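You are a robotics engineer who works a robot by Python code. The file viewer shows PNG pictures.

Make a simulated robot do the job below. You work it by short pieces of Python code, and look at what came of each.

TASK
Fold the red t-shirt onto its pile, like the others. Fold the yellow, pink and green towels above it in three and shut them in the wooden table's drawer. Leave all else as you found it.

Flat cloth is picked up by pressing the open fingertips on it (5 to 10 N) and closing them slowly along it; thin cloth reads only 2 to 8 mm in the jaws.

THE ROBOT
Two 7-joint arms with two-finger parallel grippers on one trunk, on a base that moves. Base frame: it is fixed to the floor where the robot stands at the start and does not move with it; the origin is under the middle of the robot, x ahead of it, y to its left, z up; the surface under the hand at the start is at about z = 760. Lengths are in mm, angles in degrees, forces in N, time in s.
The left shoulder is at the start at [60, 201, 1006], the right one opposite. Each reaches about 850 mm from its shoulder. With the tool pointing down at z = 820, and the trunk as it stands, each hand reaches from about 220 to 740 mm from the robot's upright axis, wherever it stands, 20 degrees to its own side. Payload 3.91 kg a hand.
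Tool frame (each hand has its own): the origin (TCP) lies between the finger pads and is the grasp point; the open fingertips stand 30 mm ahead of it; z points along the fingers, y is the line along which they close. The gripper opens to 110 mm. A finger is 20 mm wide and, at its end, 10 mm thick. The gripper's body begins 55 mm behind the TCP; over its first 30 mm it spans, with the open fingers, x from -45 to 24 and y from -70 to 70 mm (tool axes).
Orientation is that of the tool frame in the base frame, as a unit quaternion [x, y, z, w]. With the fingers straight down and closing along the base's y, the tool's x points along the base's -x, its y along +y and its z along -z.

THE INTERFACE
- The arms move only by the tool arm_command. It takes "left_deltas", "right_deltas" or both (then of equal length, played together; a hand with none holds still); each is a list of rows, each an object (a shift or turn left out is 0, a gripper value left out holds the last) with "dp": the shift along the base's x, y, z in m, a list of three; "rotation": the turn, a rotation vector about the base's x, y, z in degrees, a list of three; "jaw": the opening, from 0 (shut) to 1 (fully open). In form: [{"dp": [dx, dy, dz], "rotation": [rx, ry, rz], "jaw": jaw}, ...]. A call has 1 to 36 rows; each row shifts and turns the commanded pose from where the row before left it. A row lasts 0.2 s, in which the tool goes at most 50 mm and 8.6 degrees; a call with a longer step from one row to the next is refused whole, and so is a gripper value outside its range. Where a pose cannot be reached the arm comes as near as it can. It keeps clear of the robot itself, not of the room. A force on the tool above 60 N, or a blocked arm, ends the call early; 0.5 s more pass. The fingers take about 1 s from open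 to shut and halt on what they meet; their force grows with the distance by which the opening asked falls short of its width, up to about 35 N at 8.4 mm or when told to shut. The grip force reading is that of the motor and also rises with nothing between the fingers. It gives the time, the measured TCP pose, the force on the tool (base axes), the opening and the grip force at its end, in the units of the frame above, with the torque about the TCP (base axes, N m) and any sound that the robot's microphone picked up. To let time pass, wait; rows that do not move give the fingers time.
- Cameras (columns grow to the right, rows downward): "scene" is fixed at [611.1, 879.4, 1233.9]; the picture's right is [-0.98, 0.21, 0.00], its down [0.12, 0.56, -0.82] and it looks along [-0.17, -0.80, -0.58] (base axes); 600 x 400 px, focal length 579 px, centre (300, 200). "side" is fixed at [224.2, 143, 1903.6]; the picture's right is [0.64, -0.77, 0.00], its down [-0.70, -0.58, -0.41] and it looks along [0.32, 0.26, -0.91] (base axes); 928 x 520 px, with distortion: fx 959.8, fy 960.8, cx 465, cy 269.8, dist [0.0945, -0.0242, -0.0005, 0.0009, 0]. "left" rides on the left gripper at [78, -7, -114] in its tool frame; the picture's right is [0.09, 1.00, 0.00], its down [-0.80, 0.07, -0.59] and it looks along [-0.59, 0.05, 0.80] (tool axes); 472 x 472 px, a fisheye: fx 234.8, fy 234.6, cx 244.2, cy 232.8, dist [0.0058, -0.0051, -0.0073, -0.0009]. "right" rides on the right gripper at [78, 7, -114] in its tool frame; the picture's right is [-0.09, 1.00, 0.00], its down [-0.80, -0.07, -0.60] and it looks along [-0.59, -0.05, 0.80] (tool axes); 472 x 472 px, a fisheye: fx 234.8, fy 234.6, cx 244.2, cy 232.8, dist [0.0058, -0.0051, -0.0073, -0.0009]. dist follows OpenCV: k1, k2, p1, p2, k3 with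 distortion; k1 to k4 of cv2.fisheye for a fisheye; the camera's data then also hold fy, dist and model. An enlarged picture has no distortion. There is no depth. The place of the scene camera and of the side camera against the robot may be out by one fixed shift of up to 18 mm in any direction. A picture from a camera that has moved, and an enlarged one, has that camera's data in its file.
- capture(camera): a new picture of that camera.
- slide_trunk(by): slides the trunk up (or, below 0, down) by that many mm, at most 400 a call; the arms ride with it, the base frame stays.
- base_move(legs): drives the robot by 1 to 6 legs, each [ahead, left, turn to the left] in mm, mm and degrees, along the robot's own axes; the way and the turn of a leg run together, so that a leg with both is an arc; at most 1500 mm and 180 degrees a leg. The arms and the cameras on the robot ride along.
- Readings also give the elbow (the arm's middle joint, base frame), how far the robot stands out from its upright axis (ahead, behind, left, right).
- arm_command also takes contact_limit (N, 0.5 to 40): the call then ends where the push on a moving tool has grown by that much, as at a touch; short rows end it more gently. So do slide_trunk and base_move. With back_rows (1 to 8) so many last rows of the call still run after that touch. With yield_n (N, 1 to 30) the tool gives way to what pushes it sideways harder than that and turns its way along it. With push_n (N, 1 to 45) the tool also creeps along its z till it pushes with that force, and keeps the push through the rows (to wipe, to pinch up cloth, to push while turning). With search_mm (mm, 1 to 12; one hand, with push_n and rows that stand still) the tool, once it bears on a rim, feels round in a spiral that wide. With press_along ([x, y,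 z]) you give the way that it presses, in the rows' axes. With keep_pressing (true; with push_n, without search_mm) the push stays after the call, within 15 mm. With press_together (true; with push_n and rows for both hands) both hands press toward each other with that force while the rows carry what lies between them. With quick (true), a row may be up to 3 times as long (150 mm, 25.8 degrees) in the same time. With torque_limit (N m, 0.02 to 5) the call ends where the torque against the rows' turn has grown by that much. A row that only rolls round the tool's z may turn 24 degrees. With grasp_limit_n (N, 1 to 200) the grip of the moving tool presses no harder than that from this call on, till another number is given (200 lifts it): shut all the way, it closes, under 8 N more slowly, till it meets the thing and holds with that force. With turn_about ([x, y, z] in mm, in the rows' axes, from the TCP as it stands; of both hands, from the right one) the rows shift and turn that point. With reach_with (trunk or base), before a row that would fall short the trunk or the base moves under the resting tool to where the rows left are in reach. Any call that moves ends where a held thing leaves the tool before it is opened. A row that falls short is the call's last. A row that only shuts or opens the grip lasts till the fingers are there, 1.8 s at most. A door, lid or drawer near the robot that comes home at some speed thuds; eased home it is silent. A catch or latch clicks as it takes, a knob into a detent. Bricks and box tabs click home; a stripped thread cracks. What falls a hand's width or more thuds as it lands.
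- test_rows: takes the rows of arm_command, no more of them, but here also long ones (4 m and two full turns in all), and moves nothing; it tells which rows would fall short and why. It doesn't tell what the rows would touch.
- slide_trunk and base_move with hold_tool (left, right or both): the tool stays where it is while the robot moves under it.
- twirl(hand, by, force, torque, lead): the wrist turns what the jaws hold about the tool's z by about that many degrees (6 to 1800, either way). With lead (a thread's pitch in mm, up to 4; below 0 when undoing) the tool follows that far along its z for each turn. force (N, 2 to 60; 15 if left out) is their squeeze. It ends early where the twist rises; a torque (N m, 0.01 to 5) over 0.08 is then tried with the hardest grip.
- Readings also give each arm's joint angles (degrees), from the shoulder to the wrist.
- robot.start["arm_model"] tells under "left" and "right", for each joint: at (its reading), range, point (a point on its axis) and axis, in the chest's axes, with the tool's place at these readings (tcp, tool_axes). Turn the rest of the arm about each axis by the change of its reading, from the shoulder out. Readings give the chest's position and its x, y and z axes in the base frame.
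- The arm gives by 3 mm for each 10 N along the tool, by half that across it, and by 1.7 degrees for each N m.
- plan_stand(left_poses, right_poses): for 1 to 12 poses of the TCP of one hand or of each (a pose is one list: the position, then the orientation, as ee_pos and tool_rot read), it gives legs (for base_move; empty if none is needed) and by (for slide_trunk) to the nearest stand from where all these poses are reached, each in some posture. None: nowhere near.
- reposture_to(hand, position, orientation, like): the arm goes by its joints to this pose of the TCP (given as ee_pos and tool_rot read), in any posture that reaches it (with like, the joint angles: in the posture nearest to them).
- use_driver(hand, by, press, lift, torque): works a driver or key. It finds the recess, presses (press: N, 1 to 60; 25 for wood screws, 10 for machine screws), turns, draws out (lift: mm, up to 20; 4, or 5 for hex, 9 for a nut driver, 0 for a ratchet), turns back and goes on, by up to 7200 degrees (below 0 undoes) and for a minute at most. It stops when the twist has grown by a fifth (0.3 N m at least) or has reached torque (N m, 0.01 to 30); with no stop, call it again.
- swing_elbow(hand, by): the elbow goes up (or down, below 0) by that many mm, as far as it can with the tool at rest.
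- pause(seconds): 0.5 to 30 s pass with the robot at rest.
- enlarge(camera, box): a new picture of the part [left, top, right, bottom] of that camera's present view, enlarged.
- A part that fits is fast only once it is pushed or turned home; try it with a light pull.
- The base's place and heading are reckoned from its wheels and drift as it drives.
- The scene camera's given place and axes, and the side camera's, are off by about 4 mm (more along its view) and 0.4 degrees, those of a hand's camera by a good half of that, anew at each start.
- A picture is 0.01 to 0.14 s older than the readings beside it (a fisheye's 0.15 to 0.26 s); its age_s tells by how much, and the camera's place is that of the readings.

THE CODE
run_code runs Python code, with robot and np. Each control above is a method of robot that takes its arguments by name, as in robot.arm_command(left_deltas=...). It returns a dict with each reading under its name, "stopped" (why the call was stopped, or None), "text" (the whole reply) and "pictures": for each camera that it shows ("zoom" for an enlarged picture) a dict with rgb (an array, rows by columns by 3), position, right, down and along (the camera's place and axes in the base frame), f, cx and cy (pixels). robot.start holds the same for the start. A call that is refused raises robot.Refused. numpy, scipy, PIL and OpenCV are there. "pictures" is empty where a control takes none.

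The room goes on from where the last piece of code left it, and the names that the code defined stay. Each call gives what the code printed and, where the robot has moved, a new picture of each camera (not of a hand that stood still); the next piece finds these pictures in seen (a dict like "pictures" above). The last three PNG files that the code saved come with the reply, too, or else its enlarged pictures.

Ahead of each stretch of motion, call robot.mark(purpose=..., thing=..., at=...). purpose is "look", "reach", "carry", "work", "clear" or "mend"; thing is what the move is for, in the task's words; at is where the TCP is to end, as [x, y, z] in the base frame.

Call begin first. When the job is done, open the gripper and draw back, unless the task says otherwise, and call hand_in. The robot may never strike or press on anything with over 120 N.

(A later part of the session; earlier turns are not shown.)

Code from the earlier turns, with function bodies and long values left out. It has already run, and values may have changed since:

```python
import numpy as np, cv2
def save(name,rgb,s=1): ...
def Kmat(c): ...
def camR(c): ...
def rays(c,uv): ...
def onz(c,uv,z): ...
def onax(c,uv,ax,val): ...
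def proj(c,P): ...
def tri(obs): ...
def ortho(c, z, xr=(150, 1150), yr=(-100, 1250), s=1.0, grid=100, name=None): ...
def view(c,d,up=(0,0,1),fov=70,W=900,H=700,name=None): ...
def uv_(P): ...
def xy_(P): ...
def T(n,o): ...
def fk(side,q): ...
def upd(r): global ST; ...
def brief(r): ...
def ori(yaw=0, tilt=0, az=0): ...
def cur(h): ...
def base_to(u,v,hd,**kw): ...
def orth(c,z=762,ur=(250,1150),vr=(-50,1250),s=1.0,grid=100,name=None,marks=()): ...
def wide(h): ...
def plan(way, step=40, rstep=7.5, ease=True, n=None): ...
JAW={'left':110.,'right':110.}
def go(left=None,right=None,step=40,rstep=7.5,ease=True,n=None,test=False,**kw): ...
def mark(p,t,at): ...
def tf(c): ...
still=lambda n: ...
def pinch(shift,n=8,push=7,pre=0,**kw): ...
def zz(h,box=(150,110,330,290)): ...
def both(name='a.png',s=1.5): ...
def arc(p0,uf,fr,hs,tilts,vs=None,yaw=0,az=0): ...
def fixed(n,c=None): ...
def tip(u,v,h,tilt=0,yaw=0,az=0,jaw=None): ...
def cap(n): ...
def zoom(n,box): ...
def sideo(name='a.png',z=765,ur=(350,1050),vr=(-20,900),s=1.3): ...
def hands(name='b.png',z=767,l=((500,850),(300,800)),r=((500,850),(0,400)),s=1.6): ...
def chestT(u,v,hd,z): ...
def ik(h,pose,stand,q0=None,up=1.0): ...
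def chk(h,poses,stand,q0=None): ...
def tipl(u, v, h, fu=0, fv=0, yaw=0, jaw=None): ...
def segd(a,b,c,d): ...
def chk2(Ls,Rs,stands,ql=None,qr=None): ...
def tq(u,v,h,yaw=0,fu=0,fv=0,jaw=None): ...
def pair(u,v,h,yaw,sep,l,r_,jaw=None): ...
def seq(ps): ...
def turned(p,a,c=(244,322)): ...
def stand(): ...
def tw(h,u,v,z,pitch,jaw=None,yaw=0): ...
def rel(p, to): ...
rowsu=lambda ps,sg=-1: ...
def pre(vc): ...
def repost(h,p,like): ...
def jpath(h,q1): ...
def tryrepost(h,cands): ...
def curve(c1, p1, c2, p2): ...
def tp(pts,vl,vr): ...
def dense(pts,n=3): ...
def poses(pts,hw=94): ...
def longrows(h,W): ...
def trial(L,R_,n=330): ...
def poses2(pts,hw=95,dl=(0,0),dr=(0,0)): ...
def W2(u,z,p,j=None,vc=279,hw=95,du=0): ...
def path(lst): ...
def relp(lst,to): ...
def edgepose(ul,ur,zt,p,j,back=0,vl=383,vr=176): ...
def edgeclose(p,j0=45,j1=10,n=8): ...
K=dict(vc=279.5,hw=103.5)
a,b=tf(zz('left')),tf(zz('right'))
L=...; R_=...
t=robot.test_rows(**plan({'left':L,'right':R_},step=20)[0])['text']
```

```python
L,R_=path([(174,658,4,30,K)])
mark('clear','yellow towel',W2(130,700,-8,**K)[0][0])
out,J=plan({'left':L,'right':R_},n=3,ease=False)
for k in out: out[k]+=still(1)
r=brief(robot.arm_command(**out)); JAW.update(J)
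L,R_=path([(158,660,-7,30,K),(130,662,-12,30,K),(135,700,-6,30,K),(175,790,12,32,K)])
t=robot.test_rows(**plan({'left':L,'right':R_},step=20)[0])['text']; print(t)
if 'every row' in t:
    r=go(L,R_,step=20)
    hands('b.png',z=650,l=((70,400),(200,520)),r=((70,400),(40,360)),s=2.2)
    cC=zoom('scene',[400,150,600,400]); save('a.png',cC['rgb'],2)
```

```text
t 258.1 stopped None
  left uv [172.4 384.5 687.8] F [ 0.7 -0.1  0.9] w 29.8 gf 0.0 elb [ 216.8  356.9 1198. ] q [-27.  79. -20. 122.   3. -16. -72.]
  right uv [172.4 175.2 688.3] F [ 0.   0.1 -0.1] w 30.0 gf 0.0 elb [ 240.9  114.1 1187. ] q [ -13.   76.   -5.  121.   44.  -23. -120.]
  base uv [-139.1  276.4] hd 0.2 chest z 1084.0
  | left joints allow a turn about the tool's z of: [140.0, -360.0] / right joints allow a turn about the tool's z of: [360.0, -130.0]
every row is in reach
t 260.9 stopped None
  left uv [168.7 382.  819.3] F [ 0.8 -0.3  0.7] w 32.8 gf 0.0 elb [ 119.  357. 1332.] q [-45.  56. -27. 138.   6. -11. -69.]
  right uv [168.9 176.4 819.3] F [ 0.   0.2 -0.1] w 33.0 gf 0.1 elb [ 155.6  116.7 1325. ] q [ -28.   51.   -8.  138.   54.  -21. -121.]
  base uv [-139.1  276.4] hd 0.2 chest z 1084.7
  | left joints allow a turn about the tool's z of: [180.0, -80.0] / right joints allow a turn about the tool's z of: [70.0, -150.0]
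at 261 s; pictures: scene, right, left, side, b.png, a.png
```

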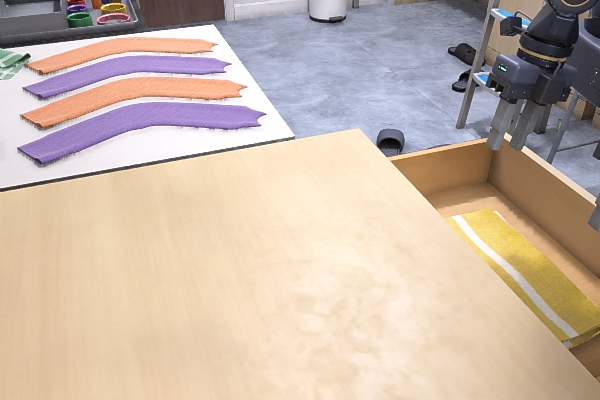

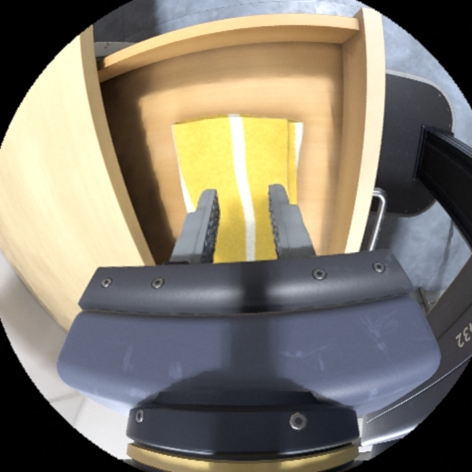

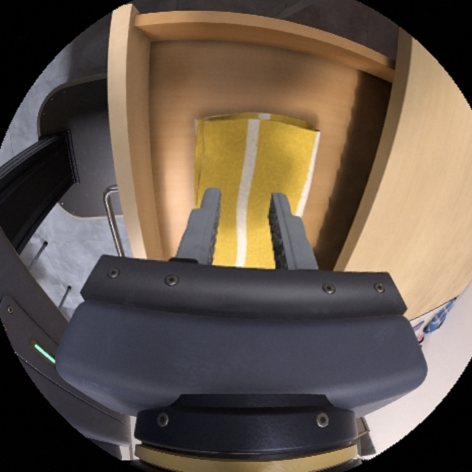

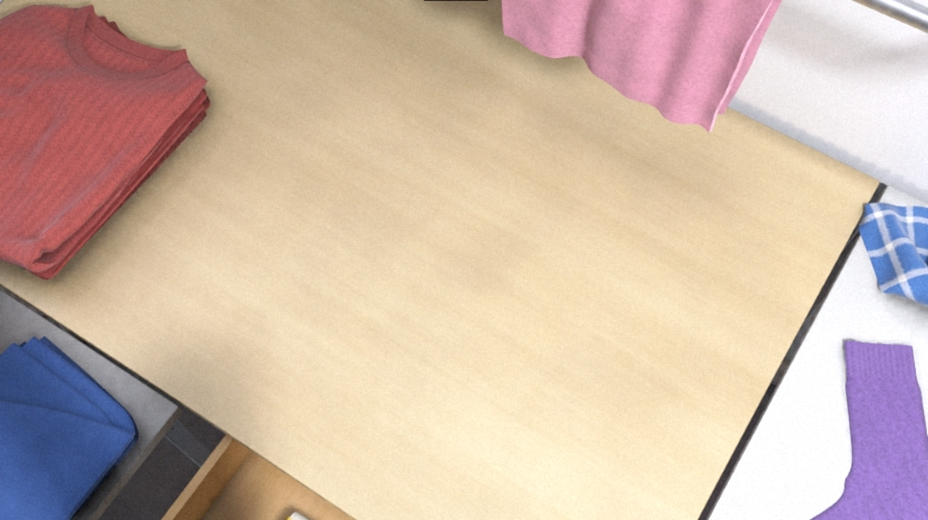

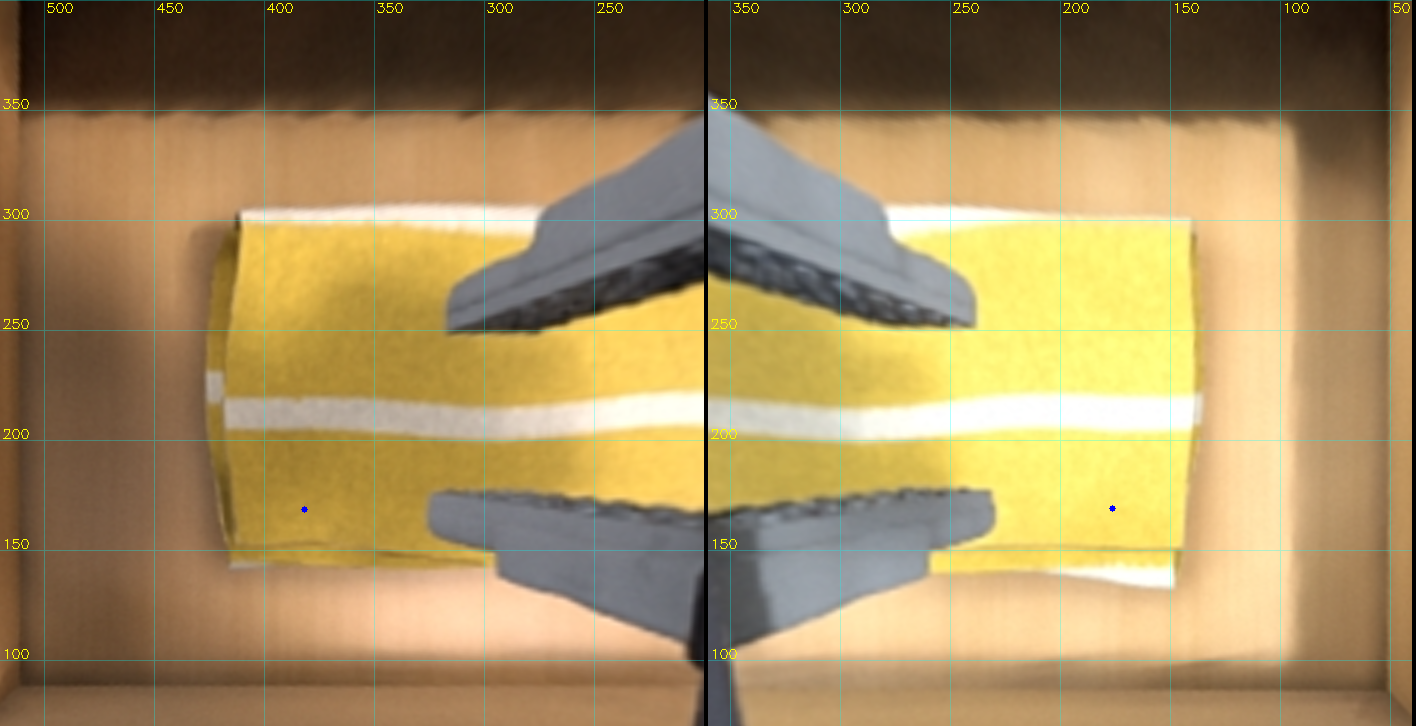

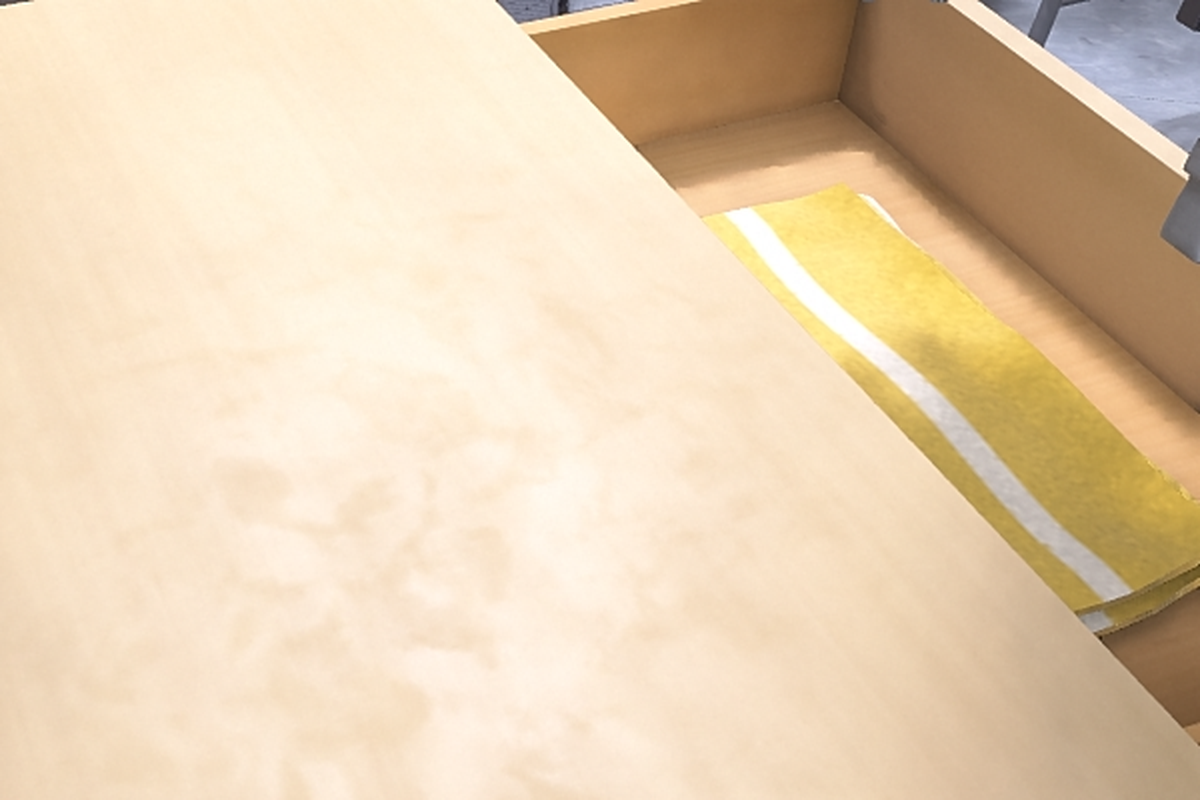

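```python
to=(-45,295,0)
def relposes(pts,to,hw=95):
    L,R_=poses(pts,hw); return [rel(p,to) for p in L],[rel(p,to) for p in R_]
seq_=[(420,295,880,45),(700,318,1000,92),(768,318,1042,128),(790,318,1110,128),(742,318,1180,102,-12,12),(710,318,1265,70,-15,15),(605,318,1375,62,-6,6),(455,318,1440,62),(645,285,1240,51),(445,281,1042,28),(302,279,903,2),(433,279,779,-43),(618,279,766,-4)]
print(trial(*relposes(seq_,to),700))
seq2=[(420,295,880,45),(700,318,1000,92),(768,318,1042,128),(790,318,1110,128),(742,318,1180,102),(710,318,1265,75),(605,318,1375,66),(455,318,1440,66),(645,285,1240,51),(445,281,1042,28),(302,279,903,2),(433,279,779,-43),(618,279,766,-4)]
print(trial(*relposes(seq2,to),700))
```

```text
every row is in reach
right hand: row 8, 12 (row 8: the arm would meet the robot's body; short by 20.0 mm and 0.0 degrees; other posture ok)
at 261 s; pictures: scene, side
```

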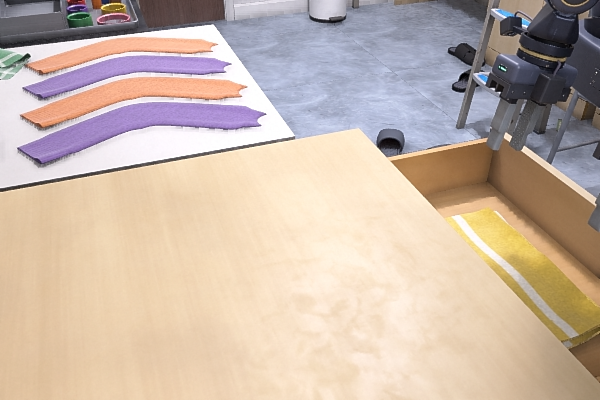

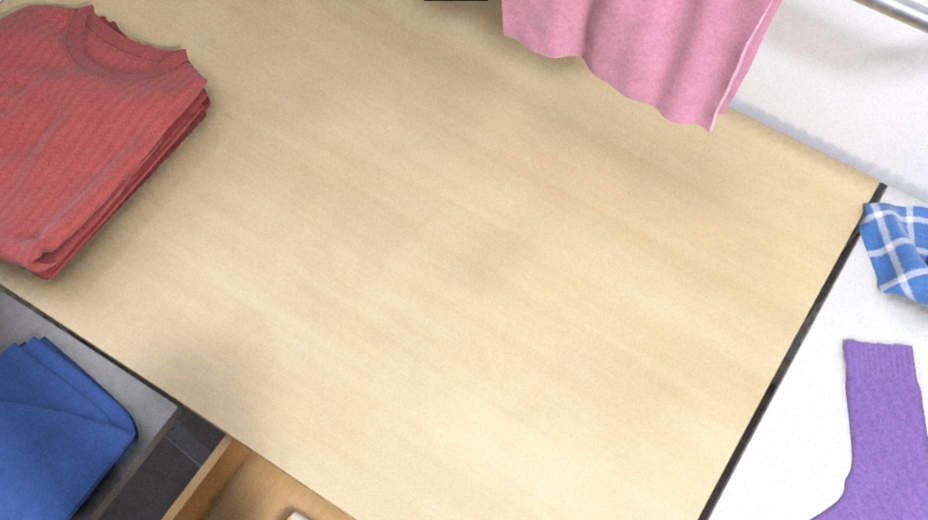

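```python
to=(-45,285,0)
L,R_=relposes([(420,295,885,45),(705,314,1000,94)],to)
t=robot.test_rows(**plan({'left':L,'right':R_},step=46)[0])['text']; print(t)
if 'every row' in t:
    mark('reach','pink towel',poses([(705,314,1000,94)],95)[0][0][0])
    r=go(L,R_,step=46)
    r=base_to(*to)
    cL=cap('left'); cR=cap('right'); save('a.png',np.hstack([cL['rgb'],cR['rgb']]),1.8)
```

```text
every row is in reach
t 263.8 stopped None
  left uv [580.5 403.4 997.7] F [ 1.7 -1.3 -0.4] w 32.8 gf 0.0 elb [ 190.9  326.9 1226. ] q [-35.  76. -48.  88.  19. -58. -73.]
  right uv [581.2 213.3 997.5] F [-0.3  0.1  0.2] w 33.0 gf 0.1 elb [ 215.3  134.4 1242. ] q [ -21.   68.  -13.   84.   17.  -63. -107.]
  base uv [-139.1  276.4] hd 0.2 chest z 1084.9
  | left joints allow a turn about the tool's z of: [160.0, -360.0] / right joints allow a turn about the tool's z of: [360.0, -60.0]
leg [94.1  8.4 -0.2]
t 265.3 stopped None
  left uv [675.7 409.5 997. ] F [ 2.1 -1.  -0.3] w 32.8 gf 0.1 elb [ 284.6  335.4 1225. ] q [-35.  76. -48.  88.  19. -58. -73.]
  right uv [675.3 219.  997. ] F [ 0.   0.2 -0.2] w 33.0 gf 0.0 elb [ 307.8  141.  1242. ] q [ -21.   68.  -13.   84.   17.  -63. -107.]
  base uv [-43.1 282.1] hd 0.0 chest z 1084.9
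at 265 s; pictures: scene, right, left, side, a.png
```

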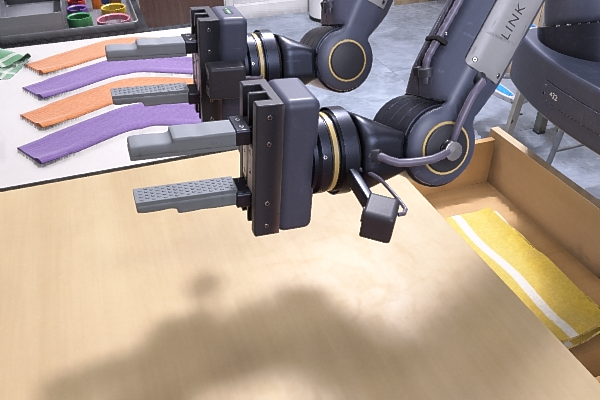

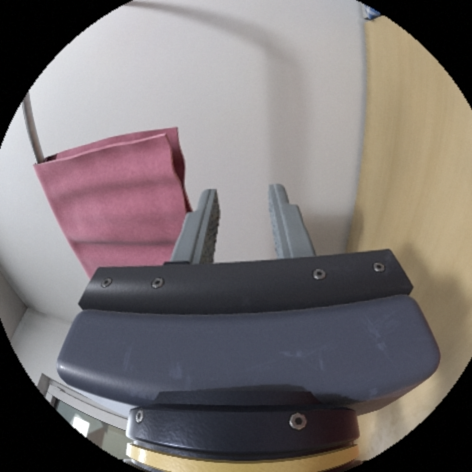

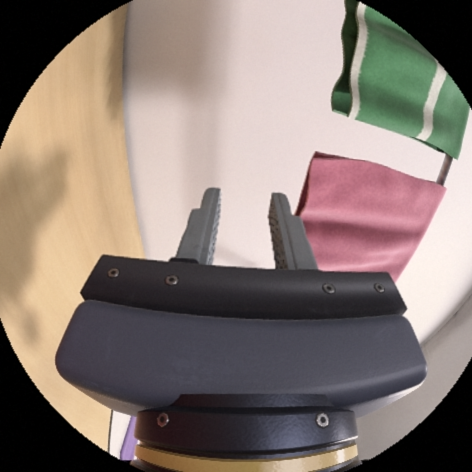

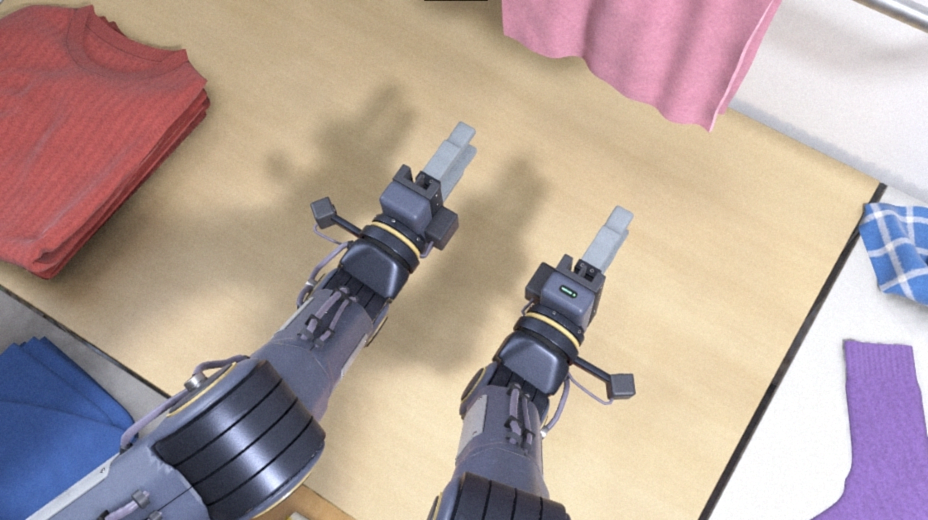

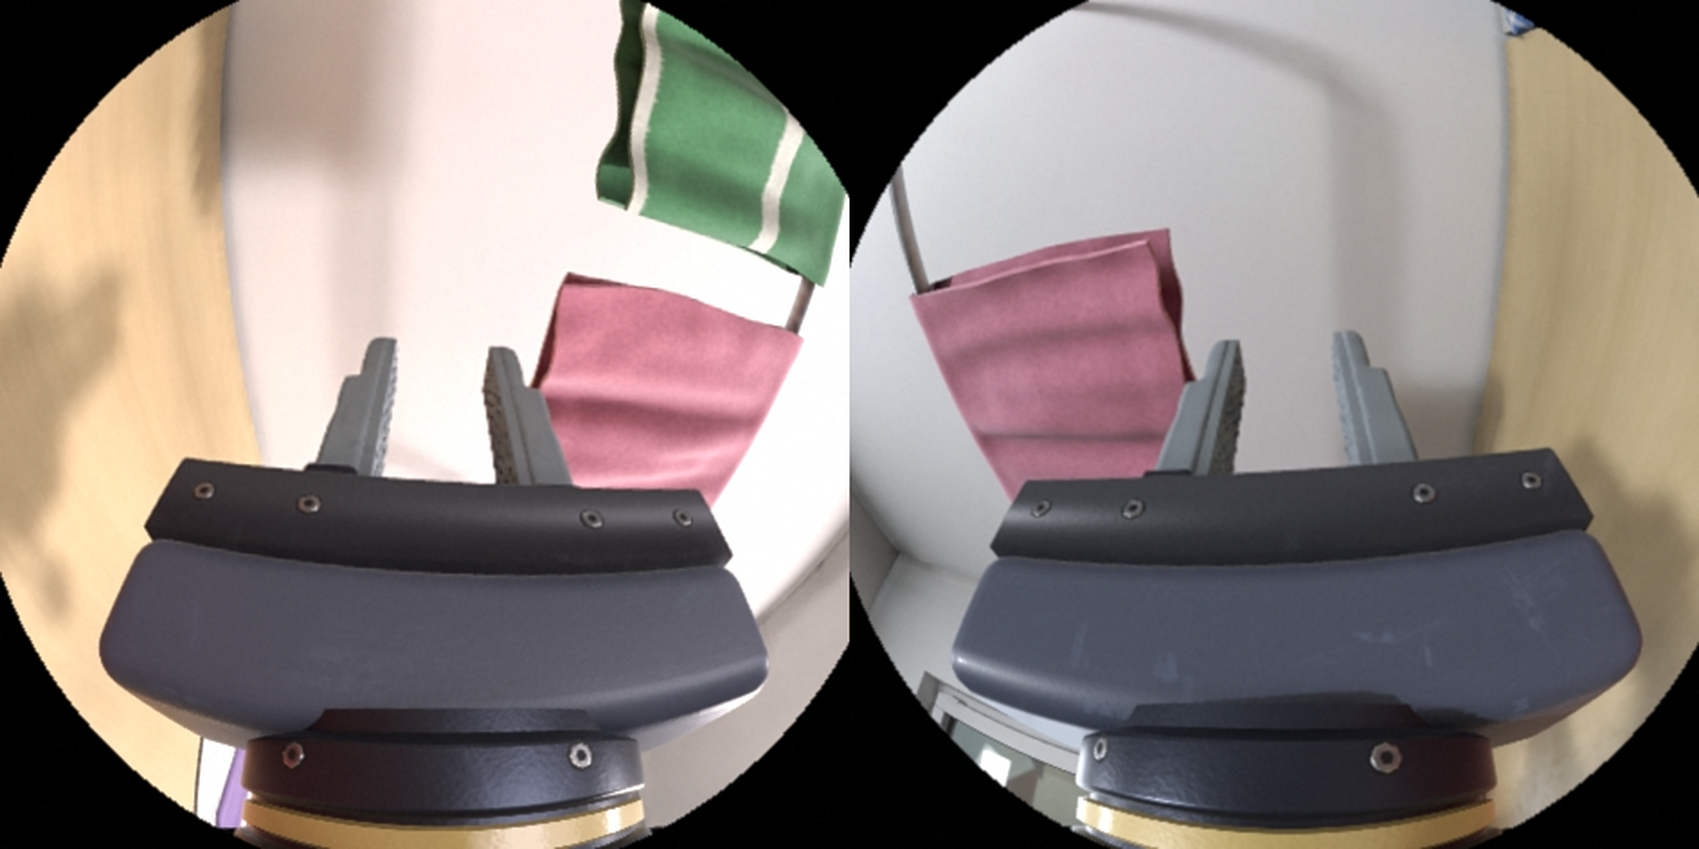

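```python
p0L=zoom('left',[265,135,355,225]); p0R=zoom('right',[130,115,230,215])
g0L=zoom('left',[300,10,420,130])
save('a.png',p0L['rgb'],2); save('b.png',p0R['rgb'],2)
a,b,s=tf(cL),tf(cR),tf(seen['side'])
print(tri([(a,(566/1.8,282/1.8)),(s,(505,35))]),tri([(b,((1146-849.6)/1.8,241/1.8)),(s,(711,131))]))
```

```text
(array([ 798.3,  420.5, 1083.1]), [3.7, 3.7]) (array([ 805.6,  186.5, 1090.2]), [3.1, 3.1])
at 265 s; pictures: a.png, b.png
```

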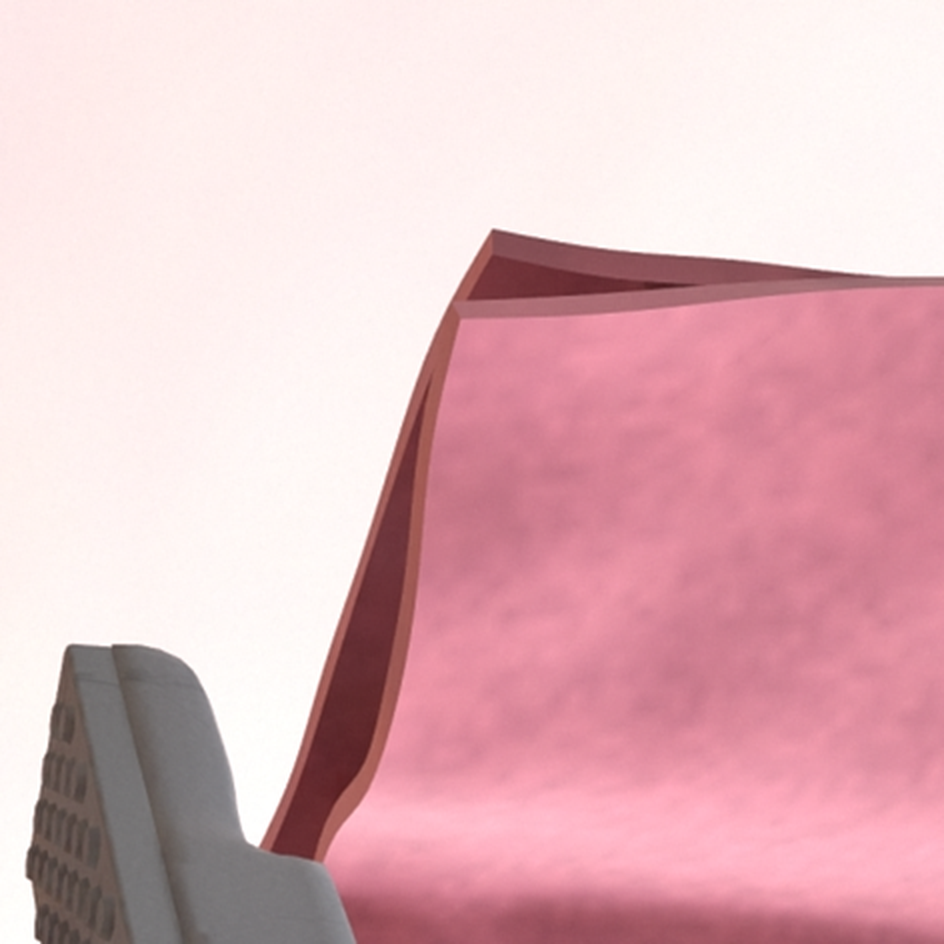

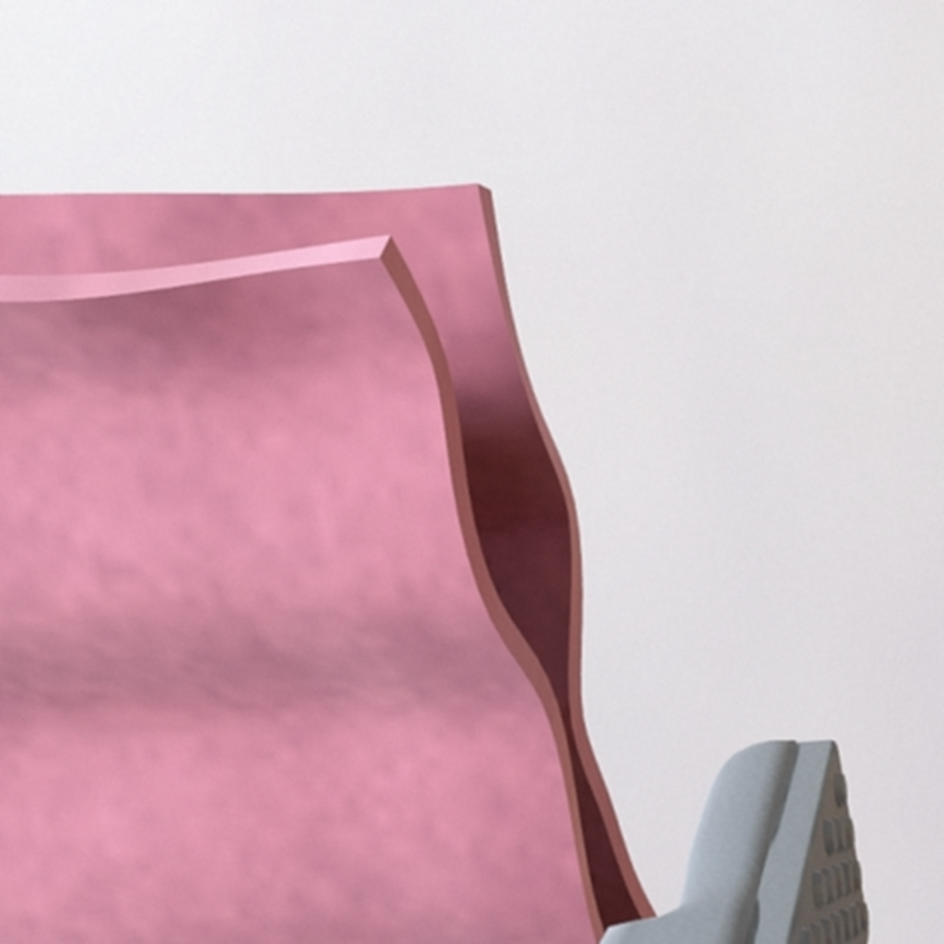

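```python
l=tw('left',766,386,1045,132,32); r_=tw('right',768,218,1048,132,32)
print(trial([l,tw('left',792,386,1108,132)],[r_,tw('right',795,218,1112,132)]))
t=robot.test_rows(**plan({'left':[l],'right':[r_]})[0])['text']; print(t)
if 'every row' in t:
    mark('reach','pink towel',l[0])
    r=go([l],[r_])
    p1L=zoom('left',[200,110,320,230]); p1R=zoom('right',[170,110,290,230])
    save('a.png',p1L['rgb'],2); save('b.png',p1R['rgb'],2)
```

```text
every row is in reach
every row is in reach
t 267.7 stopped None
  left uv [ 743.1  385.7 1025.1] F [ 0.8 -0.3 -1.3] w 32.8 gf 0.1 elb [ 334.6  372.5 1073. ] q [-18.  98. -48.  40.  34. -78. -87.]
  right uv [ 746.4  218.1 1028. ] F [0.1 0.5 0.1] w 33.0 gf 0.1 elb [ 344.1  157.7 1073. ] q [ -12.   96.  -18.   33.    9.  -79. -102.]
  base uv [-43.  282.1] hd 0.0 chest z 1084.9
  | left joints allow a turn about the tool's z of: [90.0, -280.0] / right joints allow a turn about the tool's z of: [290.0, -80.0]
at 268 s; pictures: scene, right, left, side, a.png, b.png
```

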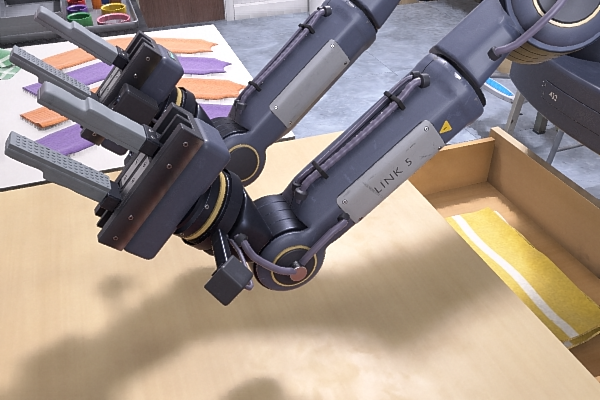

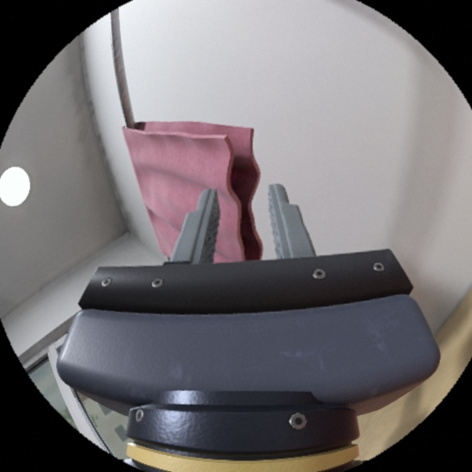

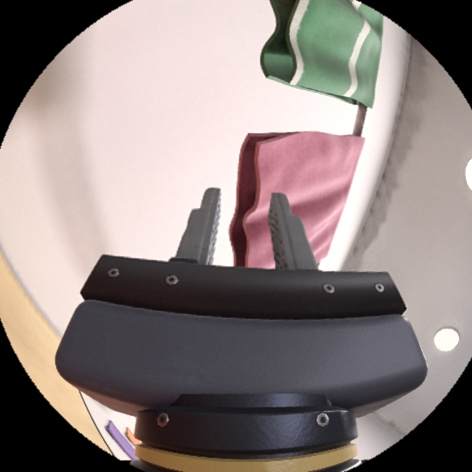

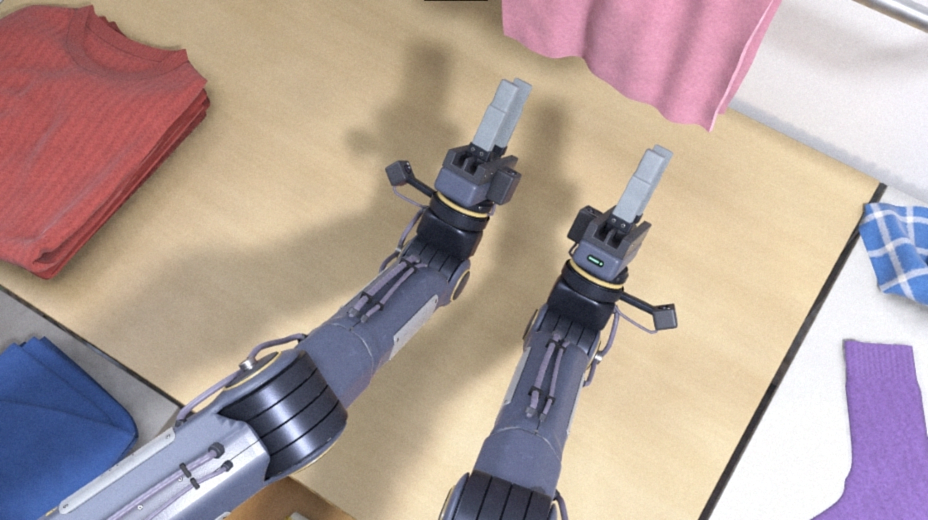

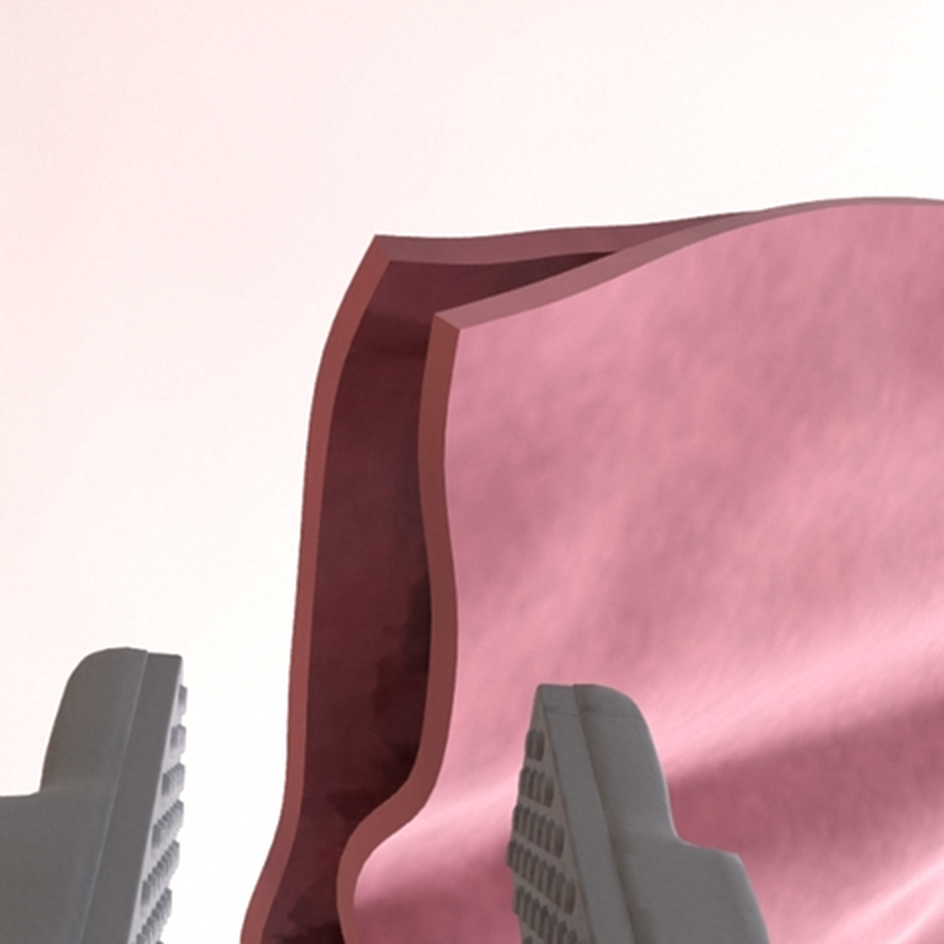

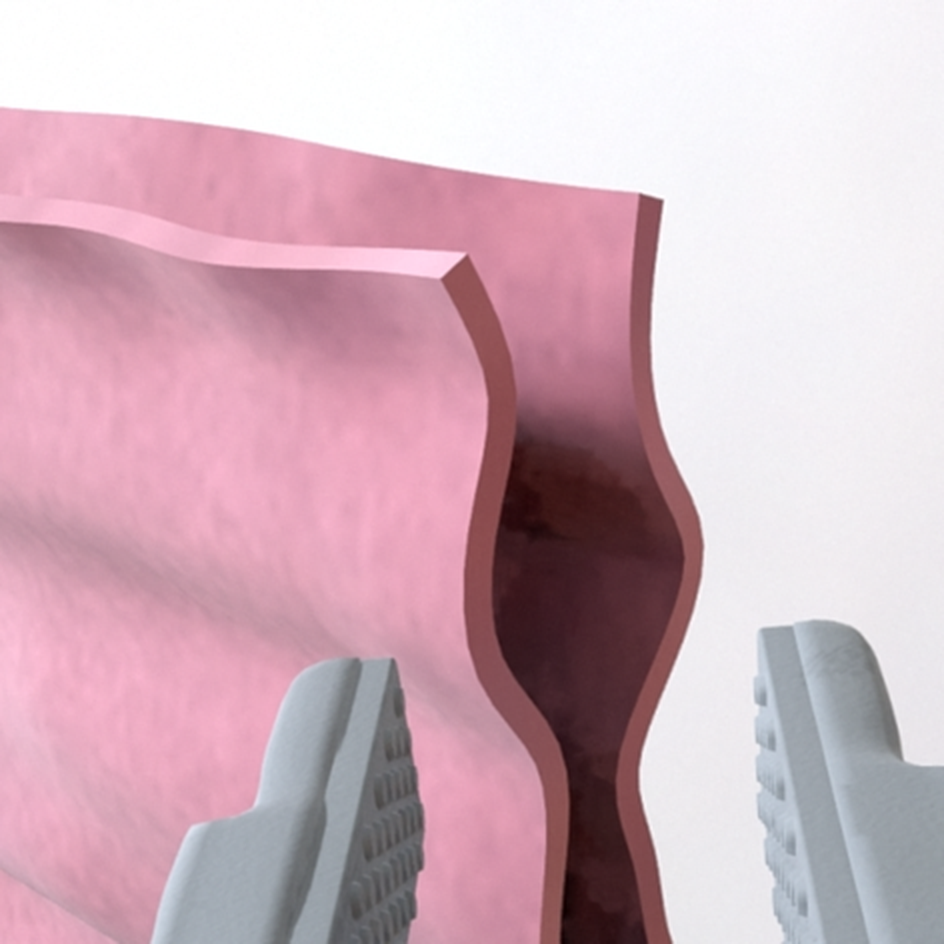

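```python
a0,b0,a1,b1=tf(p0L),tf(p0R),tf(p1L),tf(p1R)
H=lambda l:np.array(l,float)/2
print('Lf',tri([(a0,(461/2,318/2)),(a1,(460/2,329/2))]),'Lb',tri([(a0,(492/2,230/2)),(a1,(375/2,235/2))]))
print('Rf',tri([(b0,(380/2,258/2)),(b1,(441/2,279/2))]),'Rb',tri([(b0,(480/2,184/2)),(b1,(638/2,193/2))]))
print('L front');print(curve(a1,H([(447,322),(434,400),(432,490),(444,580),(442,670),(428,770),(395,815),(352,860)]),a0,H([(456,310),(435,390),(421,480),(412,570),(397,670),(370,765),(343,805),(320,858)])))
print('L back');print(curve(a1,H([(382,248),(345,320),(320,400),(310,520),(300,650),(294,780),(280,850)]),a0,H([(492,242),(460,298),(430,365),(398,460),(360,580),(318,715),(290,795),(268,848)])))
print('R front');print(curve(b1,H([(455,266),(490,335),(502,405),(488,500),(479,590),(495,670),(535,730),(556,800),(552,920)]),b0,H([(385,247),(420,310),(447,390),(460,480),(478,570),(510,635),(550,700),(572,790),(595,920)])))
print('R back');print(curve(b1,H([(650,197),(641,290),(645,390),(672,480),(692,550),(672,640),(640,720),(627,790),(645,870)]),b0,H([(486,188),(500,280),(522,375),(555,460),(575,530),(576,620),(576,720),(600,800),(640,905)])))
```

```text
Lf (array([ 784. ,  417. , 1074.9]), [0.9, 0.9]) Lb (array([ 810.9,  419.3, 1087.1]), [0.8, 0.8])
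Rf (array([ 786.3,  181.8, 1081.8]), [0.0, 0.0]) Rb (array([ 814. ,  178.8, 1077.7]), [0.1, 0.1])
L front
[[ 785.5  416.4 1074.6    0.3]
 [ 787.   407.5 1075.5    0.3]
 [ 786.4  397.3 1076.4    0.4]
 [ 783.2  387.3 1077.     0.4]
 [ 782.7  375.5 1078.3    0.1]
 [ 782.4  361.6 1077.9    0.4]
 [ 787.2  352.4 1078.     0.3]
 [ 797.5  338.4 1081.4    1. ]]
L back
[[ 807.5  418.  1085.3    0.4]
 [ 813.2  408.3 1085.6    0.1]
 [ 817.   397.2 1086.     0.4]
 [ 815.1  382.1 1084.2    0.4]
 [ 813.3  364.3 1082.6    0.3]
 [ 809.5  346.1 1080.     0.1]
 [ 810.2  334.2 1078.9    0.2]]
R front
[[ 788.7  181.1 1082.     0.7]
 [ 791.6  188.8 1081.     0.2]
 [ 791.5  196.4 1080.3    0.2]
 [ 786.9  205.7 1079.6    0.3]
 [ 783.4  215.2 1079.2    0.3]
 [ 783.7  225.5 1078.6    0.3]
 [ 788.2  235.3 1077.7    0. ]
 [ 789.6  245.9 1076.8    0.1]
 [ 786.2  262.8 1076.7    0.3]]
R back
[[ 816.1  179.5 1077.9    1.1]
 [ 813.8  189.1 1078.1    0.1]
 [ 813.9  200.8 1078.6    0.1]
 [ 818.1  213.4 1078.7    0.1]
 [ 821.6  224.  1079.     0.3]
 [ 817.6  235.7 1080.     0.2]
 [ 810.1  244.5 1080.     0.3]
 [ 808.5  255.5 1082.     0.3]
 [ 810.4  269.8 1081.6    0.2]]
at 268 s; pictures: none, as the robot has not moved
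```

```python
L=[tw('left',789.5,385,1082,132),tw('left',790,385,1103,132)]
R_=[tw('right',790,213,1084,132),tw('right',790.5,213,1105,132)]
t=robot.test_rows(**plan({'left':L,'right':R_},step=13)[0])['text']; print(t)
if 'every row' in t:
    mark('reach','pink towel',L[-1][0])
    r=go(L,R_,step=13)
    both('a.png',1.8)
```

```text
every row is in reach
t 270.8 stopped None
  left uv [ 767.7  384.8 1082.9] F [ 0.7  0.1 -1.5] w 31.8 gf 0.0 elb [ 337.6  380.2 1096. ] q [-18.  94. -49.  35.  34. -70. -90.]
  right uv [ 766.5  213.2 1085.6] F [-0.1  0.  -0.1] w 32.0 gf 0.1 elb [ 344.5  152.6 1104. ] q [ -13.   91.  -18.   32.    9.  -72. -102.]
  base uv [-43.  282.1] hd 0.0 chest z 1084.9
  | left joints allow a turn about the tool's z of: [90.0, -280.0] / right joints allow a turn about the tool's z of: [290.0, -80.0]
at 271 s; pictures: scene, right, left, side, a.png
```

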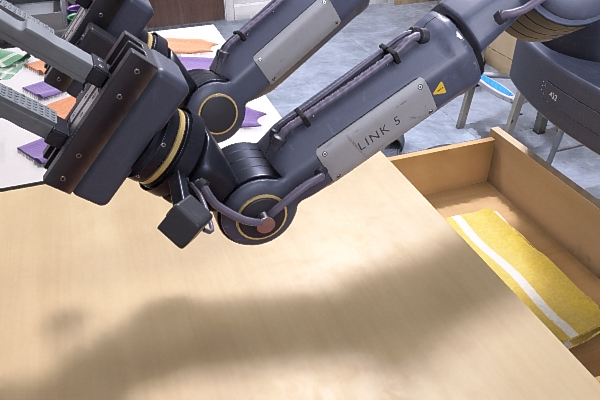

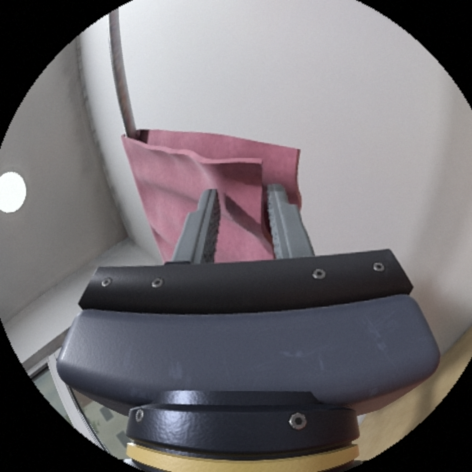

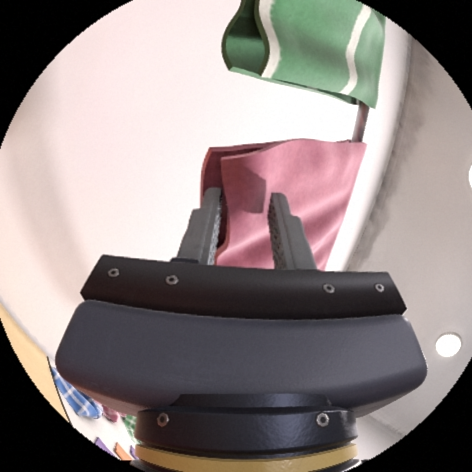

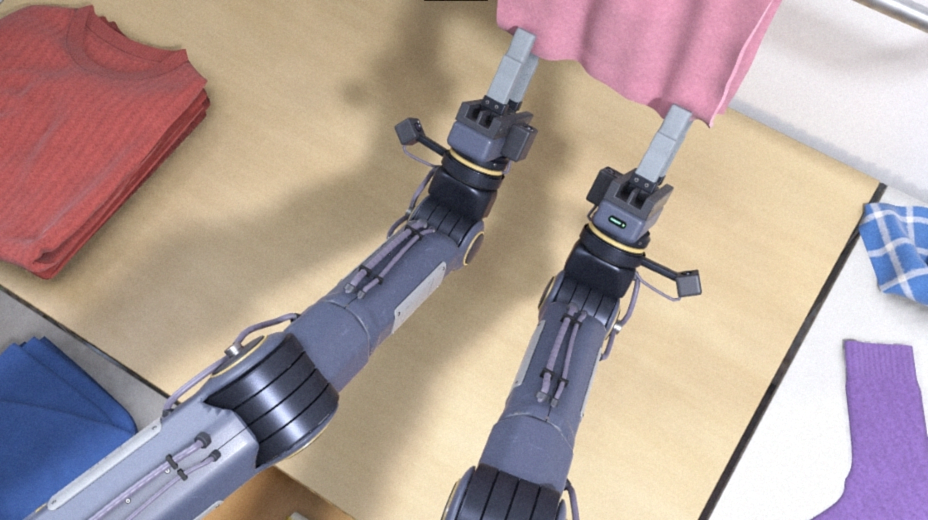

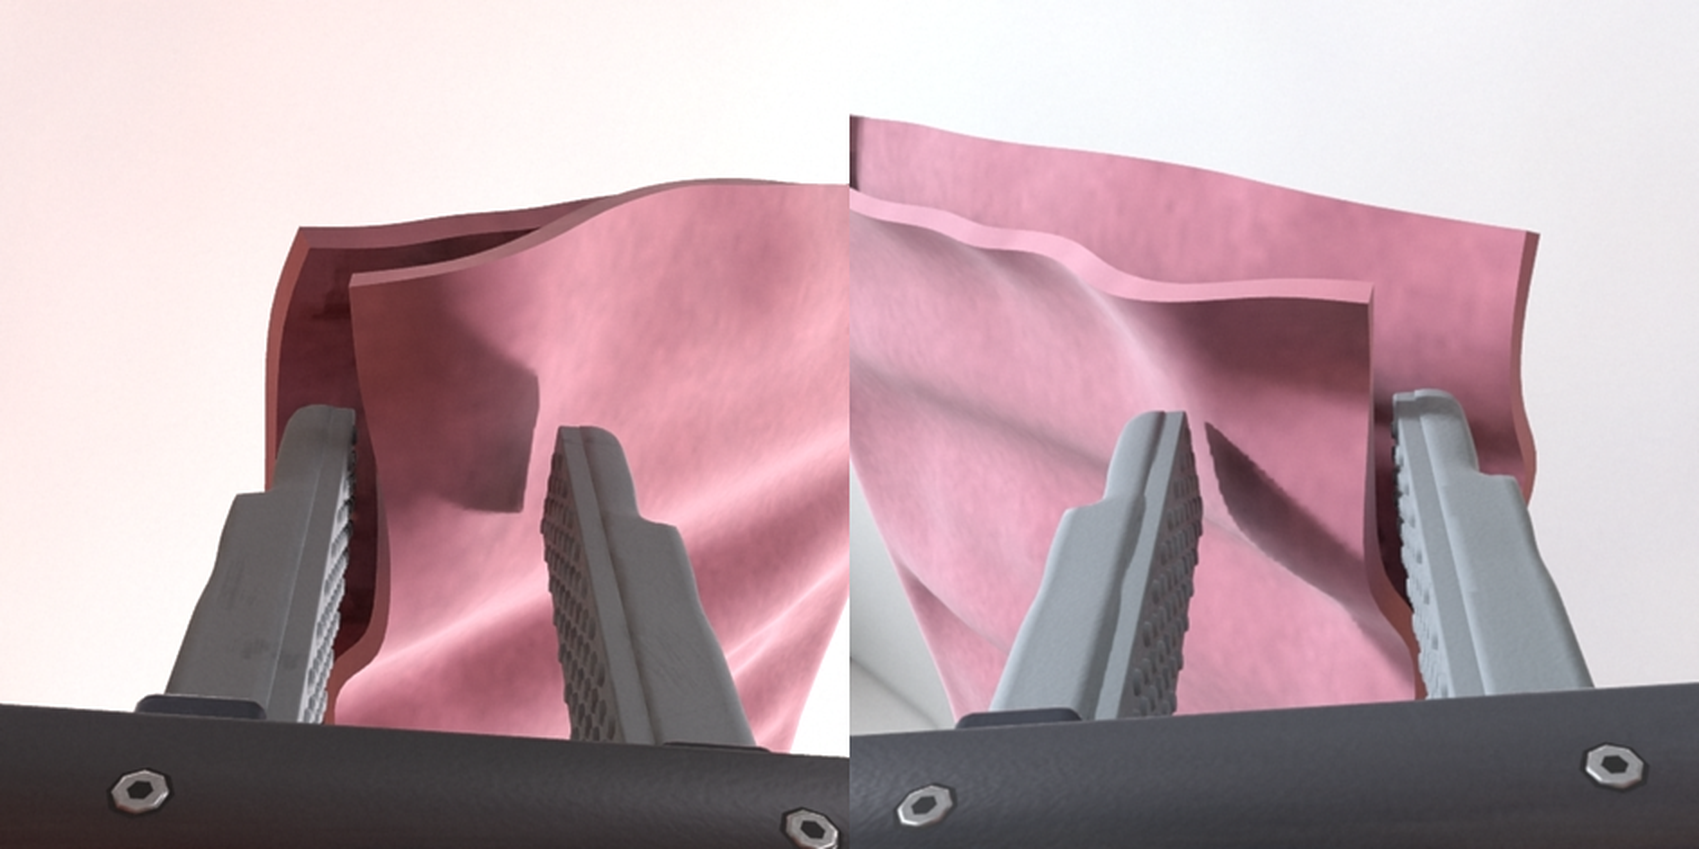

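```python
L=[tw('left',786,385,1098,132,30),tw('left',777,385,1093,132,0)]; R_=[tw('right',786.5,213,1100,132,30),tw('right',777,213,1094.5,132,0)]
out,J=plan({'left':L,'right':R_},ease=False,n=6,step=5)
for k in out: out[k]+= [{'dp':[0,0,0],'jaw':0.}]*2
r=brief(robot.arm_command(**out)); JAW.update(J)
both('a.png',1.8)
```

```text
t 272.9 stopped None
  left uv [ 754.7  385.3 1073.2] F [ 0.8 -0.3 -1.2] w 3.2 gf 28.3 elb [ 334.6  372.5 1103. ] q [-19.  94. -48.  41.  33. -74. -87.]
  right uv [ 754.4  212.9 1074.1] F [ 0.  -0.1  0.4] w 6.2 gf 28.2 elb [ 344.6  153.6 1111. ] q [ -13.   90.  -18.   38.    9.  -76. -101.]
  base uv [-43.  282.1] hd 0.0 chest z 1084.9
  | left joints allow a turn about the tool's z of: [90.0, -280.0] / right joints allow a turn about the tool's z of: [290.0, -80.0]
at 273 s; pictures: scene, right, left, side, a.png
```

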